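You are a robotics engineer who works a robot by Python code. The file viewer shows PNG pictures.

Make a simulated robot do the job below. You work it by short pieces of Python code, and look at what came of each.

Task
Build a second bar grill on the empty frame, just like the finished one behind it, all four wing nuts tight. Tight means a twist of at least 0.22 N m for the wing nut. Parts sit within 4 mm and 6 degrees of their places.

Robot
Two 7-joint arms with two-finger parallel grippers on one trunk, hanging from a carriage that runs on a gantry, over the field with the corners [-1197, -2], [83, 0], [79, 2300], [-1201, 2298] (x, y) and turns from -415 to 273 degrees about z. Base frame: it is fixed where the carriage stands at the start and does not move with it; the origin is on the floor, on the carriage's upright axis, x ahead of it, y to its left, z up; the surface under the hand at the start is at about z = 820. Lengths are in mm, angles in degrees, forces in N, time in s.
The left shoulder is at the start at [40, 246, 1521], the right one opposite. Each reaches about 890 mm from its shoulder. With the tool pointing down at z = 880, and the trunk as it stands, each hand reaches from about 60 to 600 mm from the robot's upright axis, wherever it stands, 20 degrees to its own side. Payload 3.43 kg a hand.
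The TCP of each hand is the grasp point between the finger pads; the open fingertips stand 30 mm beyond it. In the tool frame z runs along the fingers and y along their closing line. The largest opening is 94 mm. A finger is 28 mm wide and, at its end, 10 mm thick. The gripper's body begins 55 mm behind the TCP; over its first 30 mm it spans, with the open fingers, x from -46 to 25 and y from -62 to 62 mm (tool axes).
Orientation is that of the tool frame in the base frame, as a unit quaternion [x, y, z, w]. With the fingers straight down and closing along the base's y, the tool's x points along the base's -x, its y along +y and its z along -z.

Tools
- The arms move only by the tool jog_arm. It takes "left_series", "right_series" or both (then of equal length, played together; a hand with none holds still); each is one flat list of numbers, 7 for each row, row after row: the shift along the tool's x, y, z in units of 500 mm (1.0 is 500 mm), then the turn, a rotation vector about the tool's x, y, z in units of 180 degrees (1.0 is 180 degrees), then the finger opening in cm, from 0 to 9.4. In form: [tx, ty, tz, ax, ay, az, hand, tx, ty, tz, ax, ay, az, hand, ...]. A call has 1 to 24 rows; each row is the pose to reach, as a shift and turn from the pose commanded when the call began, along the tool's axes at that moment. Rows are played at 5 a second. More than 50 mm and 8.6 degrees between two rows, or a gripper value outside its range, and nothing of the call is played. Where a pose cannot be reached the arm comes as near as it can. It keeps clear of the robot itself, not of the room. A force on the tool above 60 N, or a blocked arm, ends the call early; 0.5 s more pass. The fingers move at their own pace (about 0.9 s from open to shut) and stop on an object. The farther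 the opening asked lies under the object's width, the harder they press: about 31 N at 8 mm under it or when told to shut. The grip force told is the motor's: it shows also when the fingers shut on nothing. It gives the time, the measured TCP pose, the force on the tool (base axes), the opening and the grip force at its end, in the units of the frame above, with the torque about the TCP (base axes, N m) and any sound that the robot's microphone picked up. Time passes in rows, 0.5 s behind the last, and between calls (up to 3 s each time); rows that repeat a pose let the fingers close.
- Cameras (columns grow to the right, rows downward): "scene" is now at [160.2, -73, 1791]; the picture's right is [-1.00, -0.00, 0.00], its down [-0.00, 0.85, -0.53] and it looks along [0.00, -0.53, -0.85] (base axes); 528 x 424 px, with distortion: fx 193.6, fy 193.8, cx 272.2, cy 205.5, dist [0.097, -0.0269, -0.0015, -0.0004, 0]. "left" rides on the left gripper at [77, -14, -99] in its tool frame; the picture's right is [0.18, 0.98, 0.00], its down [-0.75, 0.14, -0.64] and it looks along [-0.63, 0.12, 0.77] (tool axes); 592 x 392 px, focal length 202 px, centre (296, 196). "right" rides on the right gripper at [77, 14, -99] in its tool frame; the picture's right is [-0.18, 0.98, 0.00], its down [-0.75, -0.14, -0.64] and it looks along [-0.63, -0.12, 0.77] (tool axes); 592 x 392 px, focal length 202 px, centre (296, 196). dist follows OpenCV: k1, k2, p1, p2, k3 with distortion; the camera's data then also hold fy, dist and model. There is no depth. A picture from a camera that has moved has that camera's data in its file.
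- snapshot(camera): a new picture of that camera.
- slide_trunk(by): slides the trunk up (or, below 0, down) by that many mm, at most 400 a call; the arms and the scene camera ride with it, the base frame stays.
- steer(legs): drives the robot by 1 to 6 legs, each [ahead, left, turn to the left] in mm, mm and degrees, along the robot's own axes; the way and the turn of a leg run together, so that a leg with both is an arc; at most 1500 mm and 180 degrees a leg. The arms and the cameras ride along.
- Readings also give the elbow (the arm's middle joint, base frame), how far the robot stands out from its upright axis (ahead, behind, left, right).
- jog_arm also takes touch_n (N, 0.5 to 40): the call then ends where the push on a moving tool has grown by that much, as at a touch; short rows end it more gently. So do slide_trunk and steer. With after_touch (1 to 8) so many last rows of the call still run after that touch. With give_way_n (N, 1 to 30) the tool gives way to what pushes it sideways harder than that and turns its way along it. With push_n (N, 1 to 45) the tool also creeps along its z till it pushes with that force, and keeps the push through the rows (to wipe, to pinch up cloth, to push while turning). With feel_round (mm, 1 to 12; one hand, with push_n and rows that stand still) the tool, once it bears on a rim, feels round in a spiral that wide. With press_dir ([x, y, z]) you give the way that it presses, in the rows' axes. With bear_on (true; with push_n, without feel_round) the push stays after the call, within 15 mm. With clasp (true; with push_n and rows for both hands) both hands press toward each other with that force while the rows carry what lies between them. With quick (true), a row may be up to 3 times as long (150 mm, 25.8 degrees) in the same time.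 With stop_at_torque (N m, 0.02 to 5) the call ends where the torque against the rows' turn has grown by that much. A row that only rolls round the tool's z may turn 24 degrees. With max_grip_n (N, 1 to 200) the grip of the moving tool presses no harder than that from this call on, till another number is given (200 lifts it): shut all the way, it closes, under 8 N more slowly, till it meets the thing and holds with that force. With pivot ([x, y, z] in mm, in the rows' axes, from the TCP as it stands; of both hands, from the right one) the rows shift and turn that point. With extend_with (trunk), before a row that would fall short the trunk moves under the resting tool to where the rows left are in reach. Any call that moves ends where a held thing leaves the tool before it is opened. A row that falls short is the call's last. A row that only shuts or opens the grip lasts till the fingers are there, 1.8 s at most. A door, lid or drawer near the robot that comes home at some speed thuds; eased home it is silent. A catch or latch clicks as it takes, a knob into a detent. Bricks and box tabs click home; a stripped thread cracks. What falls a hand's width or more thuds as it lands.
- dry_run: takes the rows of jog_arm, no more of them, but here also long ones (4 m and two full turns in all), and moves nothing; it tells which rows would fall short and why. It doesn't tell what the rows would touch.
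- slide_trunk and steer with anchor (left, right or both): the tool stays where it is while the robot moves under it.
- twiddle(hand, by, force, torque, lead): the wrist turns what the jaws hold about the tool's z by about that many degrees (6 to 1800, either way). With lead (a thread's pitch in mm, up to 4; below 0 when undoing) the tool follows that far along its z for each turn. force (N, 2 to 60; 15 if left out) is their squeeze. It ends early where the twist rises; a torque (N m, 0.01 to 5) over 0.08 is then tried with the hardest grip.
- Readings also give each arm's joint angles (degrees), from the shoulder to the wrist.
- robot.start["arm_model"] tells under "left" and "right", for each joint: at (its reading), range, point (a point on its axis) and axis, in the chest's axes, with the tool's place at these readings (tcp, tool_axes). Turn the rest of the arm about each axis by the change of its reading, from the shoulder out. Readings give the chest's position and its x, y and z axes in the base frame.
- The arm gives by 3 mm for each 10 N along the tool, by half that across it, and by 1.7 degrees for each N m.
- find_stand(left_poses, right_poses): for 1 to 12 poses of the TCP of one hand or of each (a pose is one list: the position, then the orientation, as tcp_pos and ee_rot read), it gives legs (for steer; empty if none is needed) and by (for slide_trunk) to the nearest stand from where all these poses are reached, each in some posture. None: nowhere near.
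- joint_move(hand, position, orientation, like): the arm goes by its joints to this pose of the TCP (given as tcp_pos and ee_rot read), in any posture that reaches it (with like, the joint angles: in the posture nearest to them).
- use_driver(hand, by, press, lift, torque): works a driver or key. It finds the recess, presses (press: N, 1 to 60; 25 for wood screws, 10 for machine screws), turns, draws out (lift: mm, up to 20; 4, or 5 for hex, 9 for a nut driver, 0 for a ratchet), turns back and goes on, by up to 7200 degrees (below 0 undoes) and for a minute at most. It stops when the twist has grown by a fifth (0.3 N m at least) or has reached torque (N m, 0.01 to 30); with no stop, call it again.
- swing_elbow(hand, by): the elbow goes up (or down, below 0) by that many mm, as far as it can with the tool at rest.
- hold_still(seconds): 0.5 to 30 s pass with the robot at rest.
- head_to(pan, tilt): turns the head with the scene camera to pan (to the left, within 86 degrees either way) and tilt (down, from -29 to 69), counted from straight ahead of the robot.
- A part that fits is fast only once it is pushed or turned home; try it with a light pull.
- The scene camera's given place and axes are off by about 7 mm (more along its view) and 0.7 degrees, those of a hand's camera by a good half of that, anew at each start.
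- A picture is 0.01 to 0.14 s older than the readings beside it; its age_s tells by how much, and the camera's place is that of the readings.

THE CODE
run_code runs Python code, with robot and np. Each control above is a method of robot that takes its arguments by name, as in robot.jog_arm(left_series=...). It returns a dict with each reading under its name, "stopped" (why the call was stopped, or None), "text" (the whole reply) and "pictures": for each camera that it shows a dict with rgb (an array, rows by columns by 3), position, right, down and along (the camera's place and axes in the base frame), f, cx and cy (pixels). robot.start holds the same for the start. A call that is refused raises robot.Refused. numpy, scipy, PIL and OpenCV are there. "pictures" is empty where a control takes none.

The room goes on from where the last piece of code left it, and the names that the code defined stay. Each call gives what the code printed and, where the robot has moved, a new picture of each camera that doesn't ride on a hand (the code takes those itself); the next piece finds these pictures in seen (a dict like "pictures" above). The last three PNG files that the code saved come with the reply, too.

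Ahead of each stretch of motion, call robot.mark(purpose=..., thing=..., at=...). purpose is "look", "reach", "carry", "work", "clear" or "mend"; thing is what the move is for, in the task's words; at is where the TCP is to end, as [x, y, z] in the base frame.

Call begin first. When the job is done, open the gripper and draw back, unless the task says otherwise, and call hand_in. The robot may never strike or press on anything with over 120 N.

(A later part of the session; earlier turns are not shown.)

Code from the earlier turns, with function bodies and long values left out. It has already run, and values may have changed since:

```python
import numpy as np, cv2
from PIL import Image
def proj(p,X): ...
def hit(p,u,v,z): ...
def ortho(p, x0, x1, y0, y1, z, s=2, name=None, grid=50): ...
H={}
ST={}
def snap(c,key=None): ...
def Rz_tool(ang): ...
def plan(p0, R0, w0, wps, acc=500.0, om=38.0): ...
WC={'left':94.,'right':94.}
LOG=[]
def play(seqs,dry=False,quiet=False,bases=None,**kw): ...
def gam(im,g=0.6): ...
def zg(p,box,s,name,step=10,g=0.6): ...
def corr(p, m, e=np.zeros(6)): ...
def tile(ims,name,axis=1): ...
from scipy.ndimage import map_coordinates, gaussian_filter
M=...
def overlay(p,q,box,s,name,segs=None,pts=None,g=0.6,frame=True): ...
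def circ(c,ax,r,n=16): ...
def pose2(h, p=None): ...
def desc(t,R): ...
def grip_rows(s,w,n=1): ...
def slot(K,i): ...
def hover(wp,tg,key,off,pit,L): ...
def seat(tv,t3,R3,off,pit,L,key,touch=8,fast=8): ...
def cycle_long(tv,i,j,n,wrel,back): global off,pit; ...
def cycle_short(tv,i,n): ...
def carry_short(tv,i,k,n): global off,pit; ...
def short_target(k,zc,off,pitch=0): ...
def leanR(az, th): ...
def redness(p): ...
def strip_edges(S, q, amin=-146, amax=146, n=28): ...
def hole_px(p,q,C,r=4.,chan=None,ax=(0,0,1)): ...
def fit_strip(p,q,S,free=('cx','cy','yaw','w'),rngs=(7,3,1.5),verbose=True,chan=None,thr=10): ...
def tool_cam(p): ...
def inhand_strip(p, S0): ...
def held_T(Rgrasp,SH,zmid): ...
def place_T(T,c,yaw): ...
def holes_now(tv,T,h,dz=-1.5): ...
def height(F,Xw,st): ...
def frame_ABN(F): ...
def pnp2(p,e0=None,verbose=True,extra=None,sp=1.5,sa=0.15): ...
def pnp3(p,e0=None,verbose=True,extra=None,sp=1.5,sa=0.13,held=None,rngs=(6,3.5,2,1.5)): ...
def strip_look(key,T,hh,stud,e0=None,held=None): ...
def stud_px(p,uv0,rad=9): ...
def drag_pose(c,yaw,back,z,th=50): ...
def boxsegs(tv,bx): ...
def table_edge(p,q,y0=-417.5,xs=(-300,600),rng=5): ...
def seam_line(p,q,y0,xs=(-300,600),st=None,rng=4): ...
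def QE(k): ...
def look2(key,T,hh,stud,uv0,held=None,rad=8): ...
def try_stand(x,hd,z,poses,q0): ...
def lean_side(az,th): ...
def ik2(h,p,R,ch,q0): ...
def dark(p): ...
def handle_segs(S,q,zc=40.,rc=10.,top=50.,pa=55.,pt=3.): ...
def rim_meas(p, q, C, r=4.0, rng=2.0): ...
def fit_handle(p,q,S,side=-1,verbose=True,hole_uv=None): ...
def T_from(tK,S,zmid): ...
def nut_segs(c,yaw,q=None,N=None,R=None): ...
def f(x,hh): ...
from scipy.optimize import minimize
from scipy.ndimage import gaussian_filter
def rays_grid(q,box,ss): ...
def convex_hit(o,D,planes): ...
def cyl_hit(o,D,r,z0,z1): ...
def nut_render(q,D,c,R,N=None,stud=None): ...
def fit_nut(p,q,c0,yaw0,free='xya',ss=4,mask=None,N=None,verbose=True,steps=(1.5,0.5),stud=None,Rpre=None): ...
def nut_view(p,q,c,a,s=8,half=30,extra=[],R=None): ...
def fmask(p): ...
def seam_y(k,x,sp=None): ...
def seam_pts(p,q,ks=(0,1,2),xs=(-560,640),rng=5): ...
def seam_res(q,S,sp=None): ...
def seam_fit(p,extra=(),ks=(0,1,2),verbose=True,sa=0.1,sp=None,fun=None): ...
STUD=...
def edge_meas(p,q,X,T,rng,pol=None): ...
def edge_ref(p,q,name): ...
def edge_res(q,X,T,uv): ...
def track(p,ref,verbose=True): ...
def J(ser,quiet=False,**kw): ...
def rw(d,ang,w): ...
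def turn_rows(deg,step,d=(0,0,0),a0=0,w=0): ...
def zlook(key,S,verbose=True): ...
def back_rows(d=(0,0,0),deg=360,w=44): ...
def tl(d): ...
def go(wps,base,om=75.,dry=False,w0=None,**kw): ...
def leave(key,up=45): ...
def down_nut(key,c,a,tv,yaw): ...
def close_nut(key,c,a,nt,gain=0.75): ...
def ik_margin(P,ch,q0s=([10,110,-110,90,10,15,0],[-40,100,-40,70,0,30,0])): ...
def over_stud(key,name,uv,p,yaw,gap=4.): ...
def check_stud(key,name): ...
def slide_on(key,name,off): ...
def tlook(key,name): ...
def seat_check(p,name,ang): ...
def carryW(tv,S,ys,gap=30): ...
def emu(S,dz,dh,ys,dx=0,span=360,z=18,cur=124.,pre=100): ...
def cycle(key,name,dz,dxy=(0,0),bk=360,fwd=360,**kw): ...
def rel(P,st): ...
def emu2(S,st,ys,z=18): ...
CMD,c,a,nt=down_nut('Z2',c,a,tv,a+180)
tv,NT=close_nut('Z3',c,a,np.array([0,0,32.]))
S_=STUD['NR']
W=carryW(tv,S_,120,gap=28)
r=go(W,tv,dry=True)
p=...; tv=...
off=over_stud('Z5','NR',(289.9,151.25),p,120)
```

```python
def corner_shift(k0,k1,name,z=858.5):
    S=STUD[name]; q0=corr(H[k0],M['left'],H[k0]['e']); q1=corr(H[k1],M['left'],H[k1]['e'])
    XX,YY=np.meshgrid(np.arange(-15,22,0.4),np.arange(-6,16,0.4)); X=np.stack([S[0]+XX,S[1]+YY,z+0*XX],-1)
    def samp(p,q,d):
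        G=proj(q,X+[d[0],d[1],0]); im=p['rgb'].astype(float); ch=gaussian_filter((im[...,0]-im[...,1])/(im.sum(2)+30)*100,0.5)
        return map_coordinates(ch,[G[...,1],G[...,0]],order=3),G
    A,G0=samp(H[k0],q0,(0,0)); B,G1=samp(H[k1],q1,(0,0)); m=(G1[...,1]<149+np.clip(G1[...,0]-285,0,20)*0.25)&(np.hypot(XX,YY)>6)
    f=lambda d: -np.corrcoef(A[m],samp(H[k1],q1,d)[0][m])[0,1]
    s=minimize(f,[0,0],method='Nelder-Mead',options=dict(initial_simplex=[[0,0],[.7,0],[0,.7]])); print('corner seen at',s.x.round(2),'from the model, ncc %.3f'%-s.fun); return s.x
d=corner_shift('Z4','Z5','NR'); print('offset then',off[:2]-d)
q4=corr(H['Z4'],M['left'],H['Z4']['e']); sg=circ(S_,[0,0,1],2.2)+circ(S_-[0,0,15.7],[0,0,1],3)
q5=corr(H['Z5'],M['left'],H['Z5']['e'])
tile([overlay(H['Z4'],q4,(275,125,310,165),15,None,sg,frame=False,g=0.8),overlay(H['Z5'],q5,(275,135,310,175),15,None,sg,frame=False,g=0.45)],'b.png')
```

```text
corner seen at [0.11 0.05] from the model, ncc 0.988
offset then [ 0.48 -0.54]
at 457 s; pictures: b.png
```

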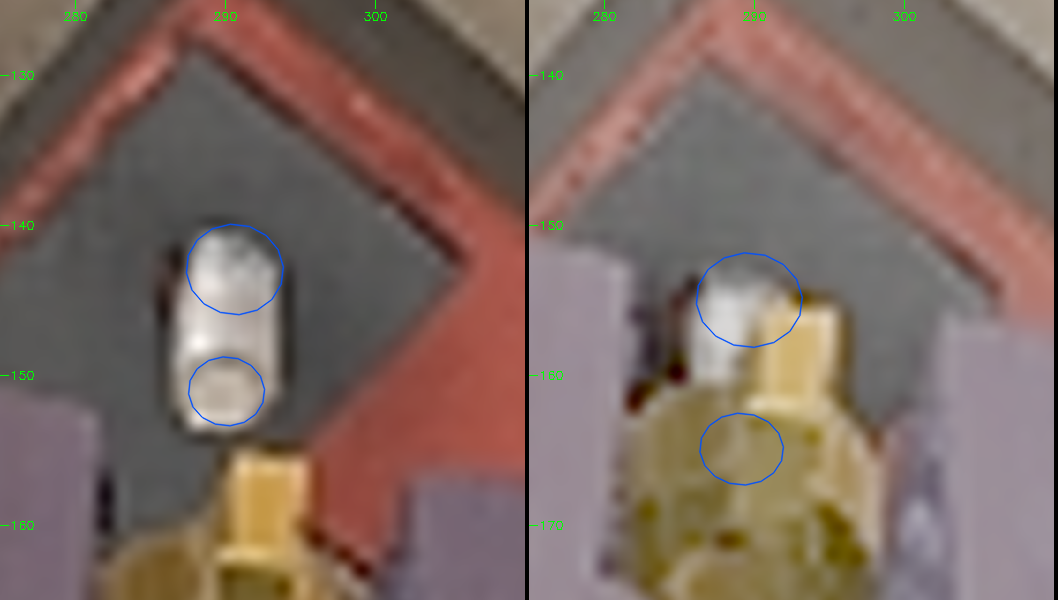

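```python
off=slide_on('Z6','NR',off*[0.7,0.8,1])
if -11.5<off[2]<-8.5:
    robot.mark(purpose='work',thing='wing nut',at=[float(S_[0]),float(S_[1]),893.])
    r=J(turn_rows(358,18),push_n=3,stop_at_torque=0.18)
    d=tlook('Z7','NR')
    tile([zg(H[k],(272,150,306,205),10,None,g=0.6) for k in('Z6','Z7')],'a.png')
```

```text
t 459.5 [39.0, -457.4, 899.8] yaw 119.7 F [-0.6, -0.7, 0.8] T [0.0, -0.01, -0.01] w 13.3 q7 168.0 q1 56.4 ["stopped in row 9 (left hand): the force on the tool changed by as much as was asked; the commanded pose now lies on the row's line, as far along as the tool got"]
  seams [58, 22, 0] mad 0.09 e [-0.37 -0.02 -0.07  0.08 -0.    0.05] sd [0.45 0.27 0.43] dz vs reading -0.60 cost 4.0
  edges 1 29 mad 0.08
[  38.23 -457.99  898.59] yaw 119.90 lean [ 0.13 -0.13] nut base - stud tip [ 0.41 -0.59 -9.7 ]
t 464.2 [38.8, -457.2, 897.3] yaw 121.7 F [0.5, -0.5, 3.8] T [-0.02, -0.01, 0.05] w 13.3 q7 -168.2 q1 -7.6 []
    Z7 tcp-stud [ 0.62 -0.32 21.83] z 897.8
at 464 s; pictures: scene, b.png, a.png
```

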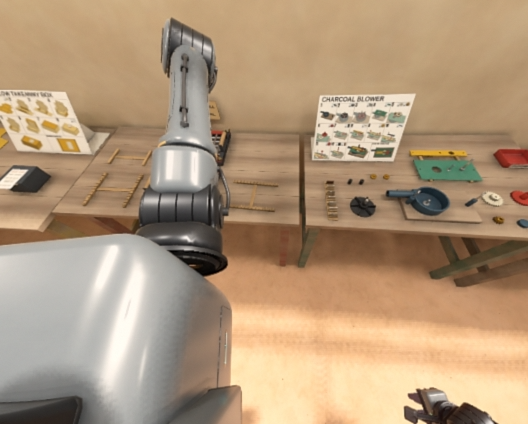

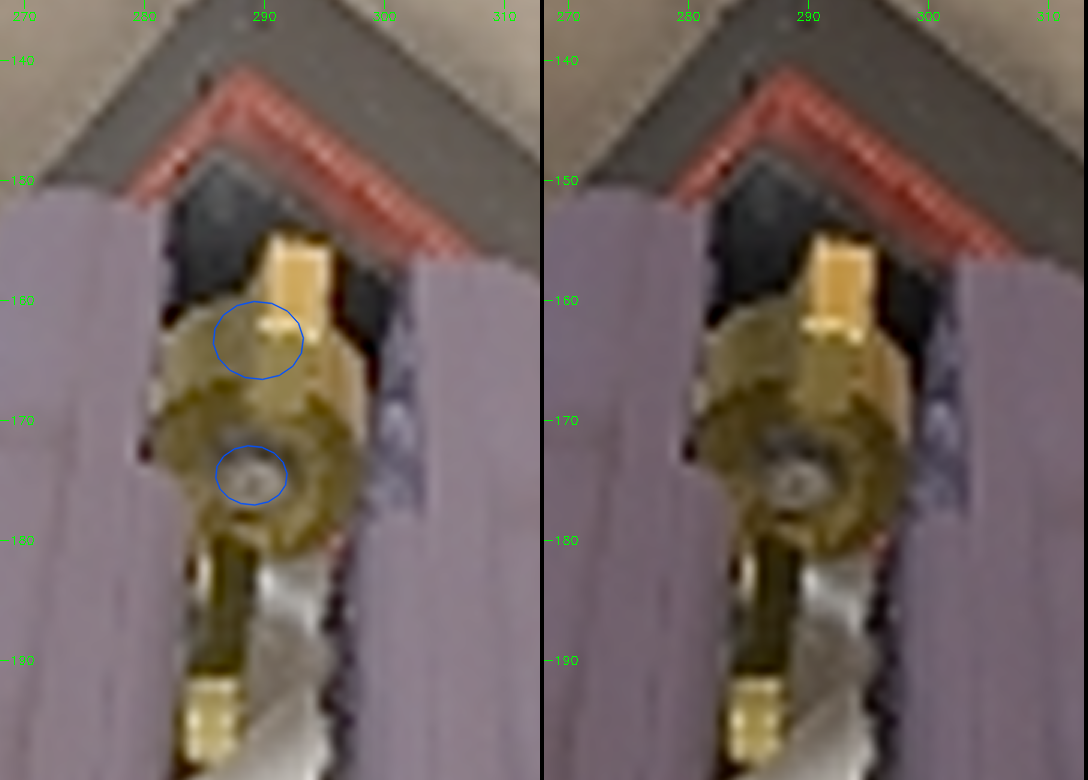

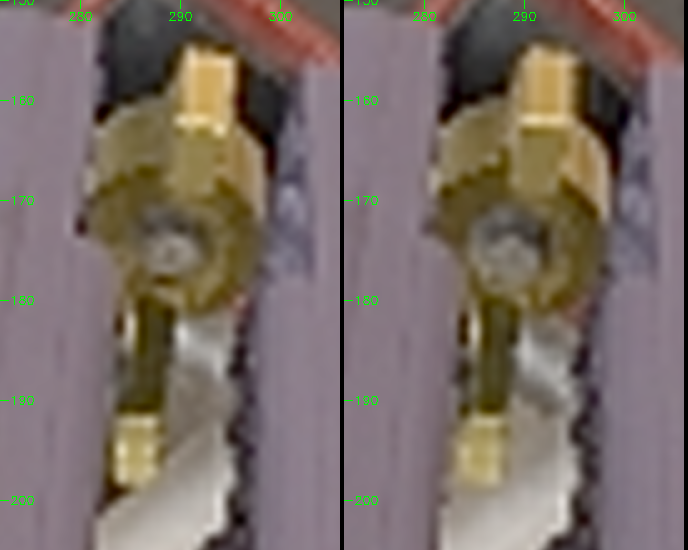

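```python
r=cycle('Z8','NR',+0.5,(-0.2,0.2),bk=361,fwd=359)
tile([zg(H[k],(272,150,306,205),8,None,g=0.6) for k in('Z7','Z8a','Z8b') if k in H],'b.png')
```

```text
t 469.9 [38.7, -457.2, 897.1] yaw 123.0 F [0.4, 0.5, -1.1] T [0.0, -0.02, -0.01] w 13.3 q7 172.7 q1 54.1 []
    Z8a tcp-stud [ 0.61 -0.91 21.32] z 897.3
t 473.7 [38.8, -458.2, 896.4] yaw 123.5 F [1.7, -3.4, 0.0] T [-0.03, -0.03, 0.04] w 13.3 q7 -167.0 q1 -4.0 []
    Z8b tcp-stud [ 0.65 -0.57 20.63] z 896.6
at 474 s; pictures: scene, b.png
```

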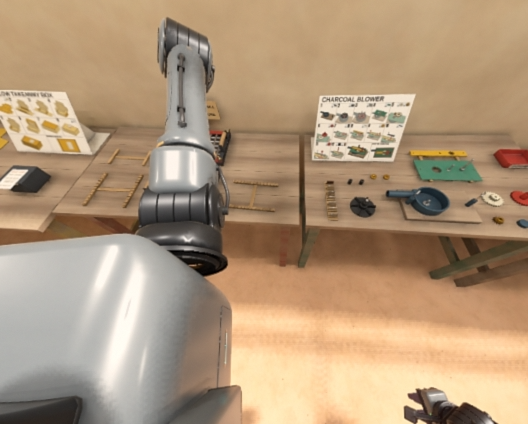

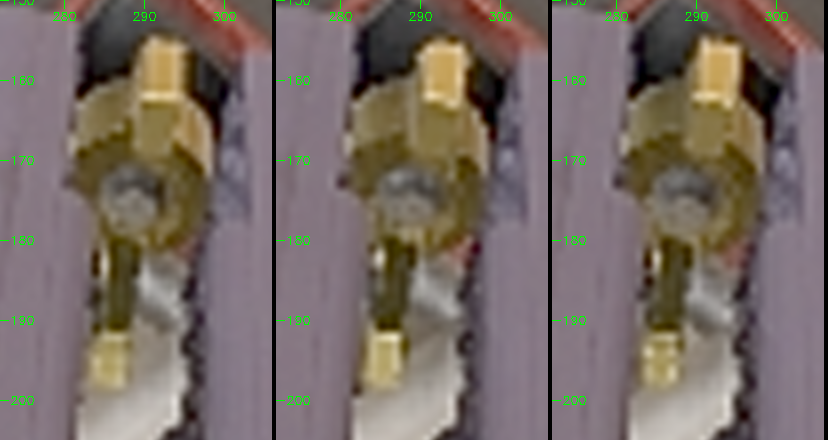

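```python
r=cycle('Z9','NR',-1.3,(-0.2,0.2),bk=359,fwd=359)
if not r['stopped']: r=cycle('Z10','NR',-1.2,bk=359,fwd=359)
tile([zg(H[k],(272,150,306,205),8,None,g=0.6) for k in('Z9a','Z9b','Z10a','Z10b') if k in H],'b.png')
```

```text
t 479.8 [36.4, -456.8, 895.8] yaw 123.0 F [1.9, 2.7, 0.4] T [-0.03, -0.01, -0.03] w 13.3 q7 172.6 q1 54.8 []
    Z9a tcp-stud [-1.17  0.11 19.26] z 895.3
t 483.4 [37.9, -456.0, 895.0] yaw 124.1 F [0.4, 2.5, -0.4] T [-0.03, 0.05, -0.01] w 13.3 q7 -166.6 q1 -2.7 []
    Z9b tcp-stud [-0.26  0.55 19.13] z 895.1
t 489.2 [37.6, -456.0, 895.2] yaw 123.1 F [1.4, 1.5, 0.0] T [0.06, -0.03, -0.01] w 13.4 q7 172.7 q1 54.7 []
    Z10a tcp-stud [-1.04  0.16 18.71] z 894.7
t 493.0 [38.9, -455.9, 894.9] yaw 123.8 F [1.4, 2.7, 0.0] T [-0.02, -0.02, 0.07] w 13.4 q7 -166.7 q1 -3.1 []
    Z10b tcp-stud [ 0.19  0.42 18.41] z 894.4
at 493 s; pictures: scene, b.png
```

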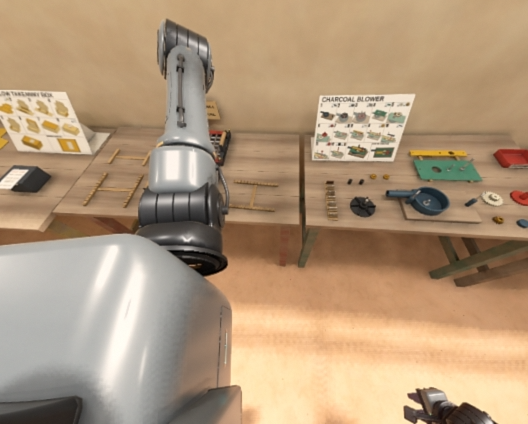

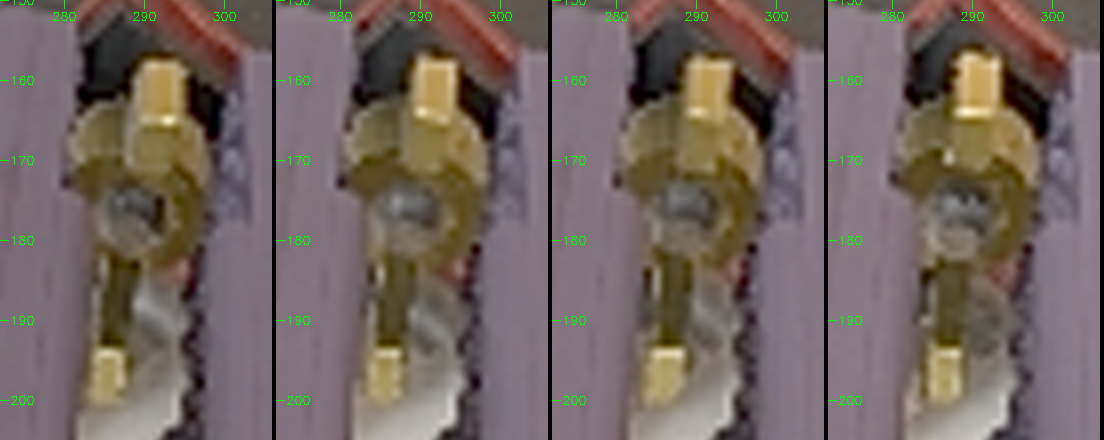

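```python
r=J(back_rows(tl([0.1,-0.1,-0.3]),180)); snap('left','Z11a')
r=J(turn_rows(168,7),stop_at_torque=0.33); snap('left','Z11b')
tile([zg(H[k],(272,150,306,205),10,None,g=0.6) for k in('Z11a','Z11b')],'b.png')
```

```text
t 496.9 [38.7, -455.9, 894.8] yaw -56.2 F [2.3, 2.3, 0.2] T [0.01, -0.02, 0.04] w 13.4 q7 7.3 q1 21.9 []
t 500.0 [37.4, -457.8, 895.1] yaw -115.9 F [1.4, -0.8, 0.2] T [0.06, 0.12, -0.19] w 12.4 q7 -49.8 q1 12.7 ['stopped in row 10 (left hand): the torque grew by the amount asked; the commanded pose is now the measured one']
at 500 s; pictures: scene, b.png
```

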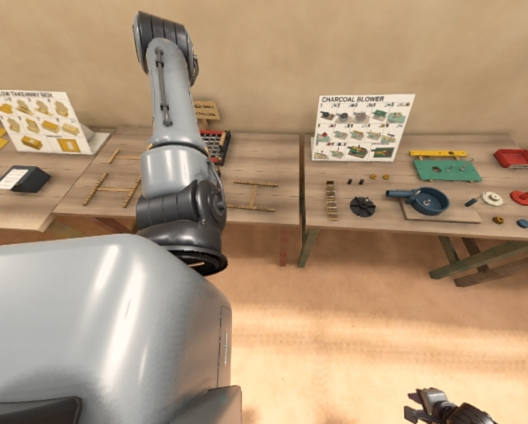

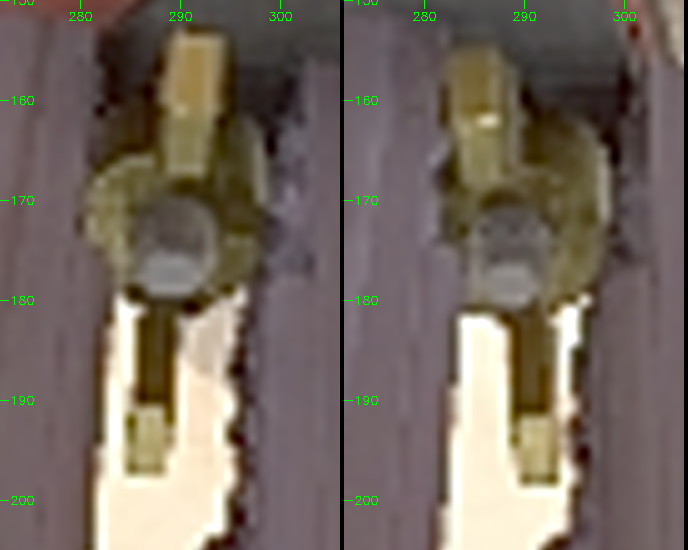

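```python
r=J(turn_rows(9,2)+rw((0,0,0),9,0),stop_at_torque=0.8); snap('left','Z12')
tile([zg(H[k],(272,150,306,205),10,None,g=0.6) for k in('Z11b','Z12')],'b.png')
```

```text
t 502.1 [37.3, -457.9, 895.1] yaw -123.7 F [-0.1, 1.0, 1.5] T [-0.26, 0.06, 0.39] w 12.8 q7 -57.2 q1 11.3 []
at 502 s; pictures: scene, b.png
```

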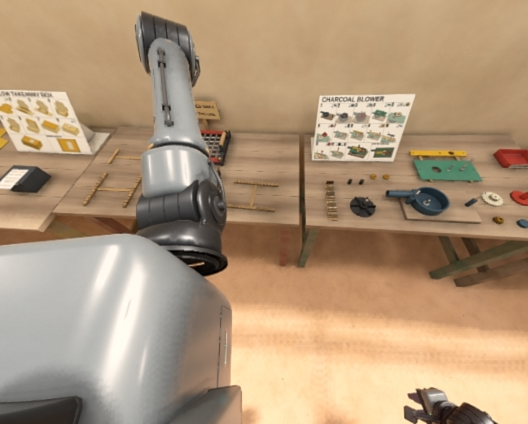

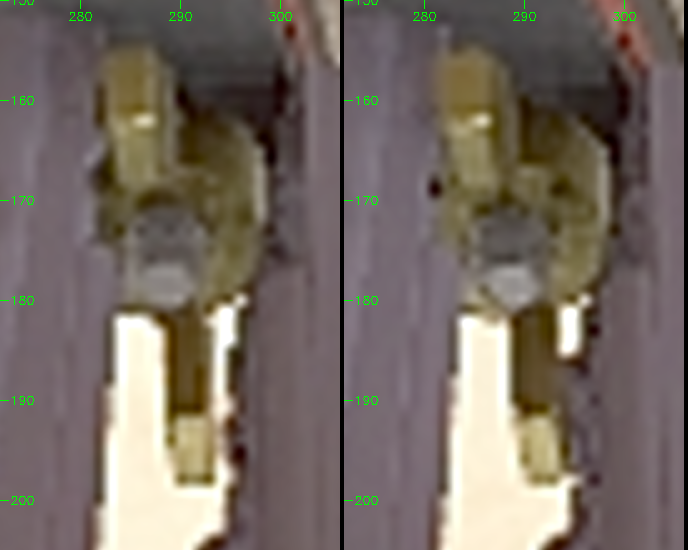

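```python
base=pose2('left'); t0,R0=base; end=np.array([-60,-480,1060.])
W=[dict(p=t0+[0,0,70],R=R0,w=50,v=160,b=35),dict(p=end,R=Rz_tool(185),w=60,v=200)]
s1=grip_rows([(t0,R0,0)],40,1)+plan(t0,R0,40,W)
r=play({'left':s1},bases={'left':base},dry=True)
if 'every row' in r['text']:
    robot.mark(purpose='clear',thing='wing nut',at=list(end))
    r=play({'left':s1},bases={'left':base})
    p=snap('left','END'); p['held']=[]; q,tv=seam_fit(p)
    Image.fromarray(cv2.resize(gam(p['rgb'],0.8),None,fx=2.2,fy=2.2,interpolation=cv2.INTER_CUBIC)).save('a.png')
    ortho(q,0,350,-1030,-420,858,1.8,'b.png')
```

```text
every row is in reach
t=506.2 stopped=None
 left: [-58.9, -477.7, 1060.8] yaw -176.10 zax [-0.01 -0.  ] F[-0.7, -0.3, 0.5] T[0.0, 0.01, 0.0] w 62.5 g 0.1 q[-7.9, 144.6, -98.8, 133.0, 13.5, 12.7, -100.4] el[-149.4, -388.3, 1588.8]
  >> left joints allow a turn about the tool's z of: [70.0, -270.0]
  seams [57, 50, 11] mad 0.15 e [ 0.79  0.32 -0.73  0.04  0.01 -0.02] sd [1.3  0.41 0.45] dz vs reading -0.54 cost 2.5
at 506 s; pictures: scene, a.png, b.png
```

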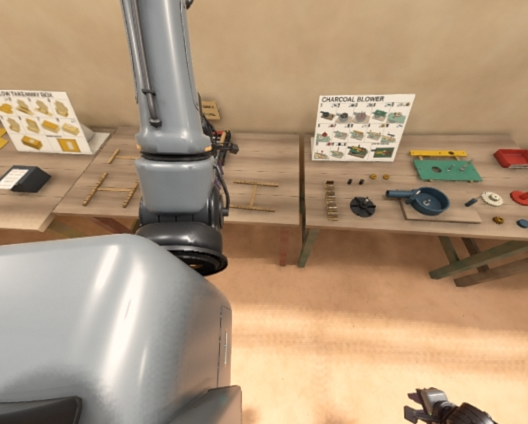

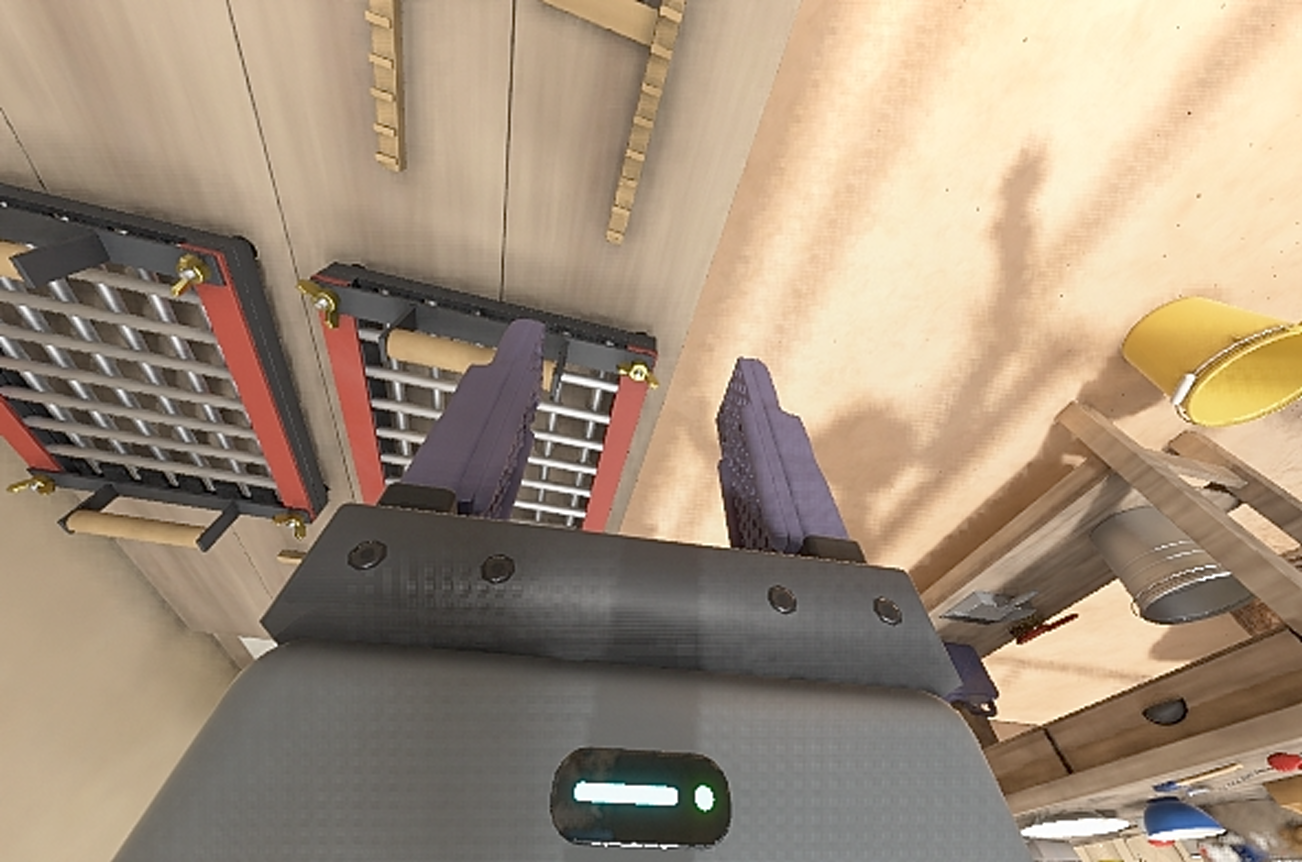

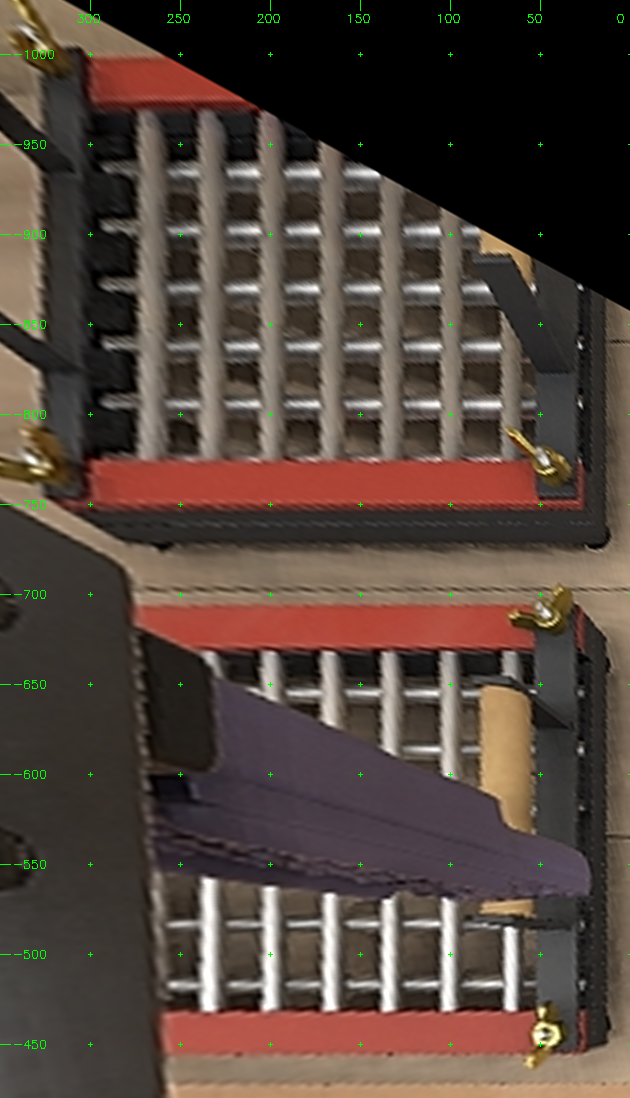

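```python
p8=H['W8']; q8,_=seam_fit(p8,verbose=False); Sf=hit(q8,257.3,41.3,876); print('model stud',Sf)
p=H['END']; q,tv=seam_fit(p,verbose=False); ims=[]
for nm,S,ang in(('model',Sf,None),('FR',STUD['FR'],30),('NR',STUD['NR'],76)):
    if ang is None:
        A=hit(q8,229,29,877.4);B=hit(q8,283,53.5,877.4); ang=np.degrees(np.arctan2(*(A-B)[1::-1]))
    c,a=fit_nut(p,q,[S[0],S[1],860.5],ang,free='za',stud=S,steps=(1.0,0.4),verbose=False); print(nm,'nut base z %.1f'%c[2])
    ims.append(nut_view(p,q,c,a,10,18))
tile(ims,'a.png')
print([l for t in LOG for l in t.split('\n') if any(w in l.lower() for w in('sound','crack','thud','click','heard'))])
```

```text
model stud [  38.61 -761.85  876.  ]
model nut base z 862.4
FR nut base z 861.7
NR nut base z 863.1
[]
at 506 s; pictures: a.png
```

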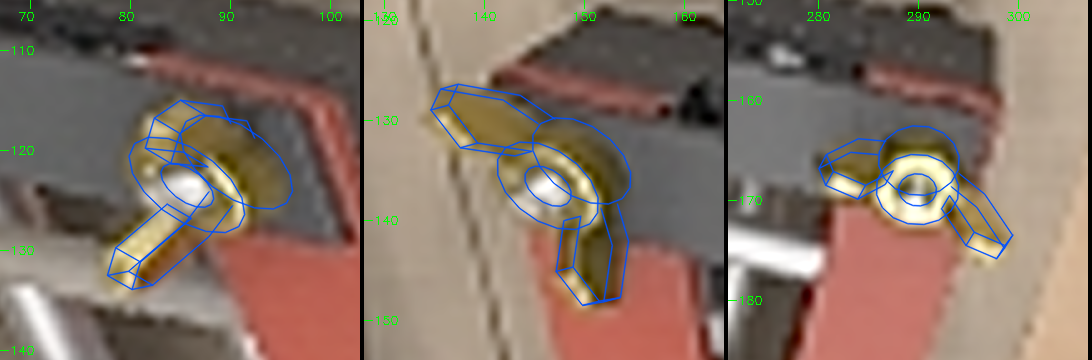

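Request:
hand_in()

```text
Handed in.
```

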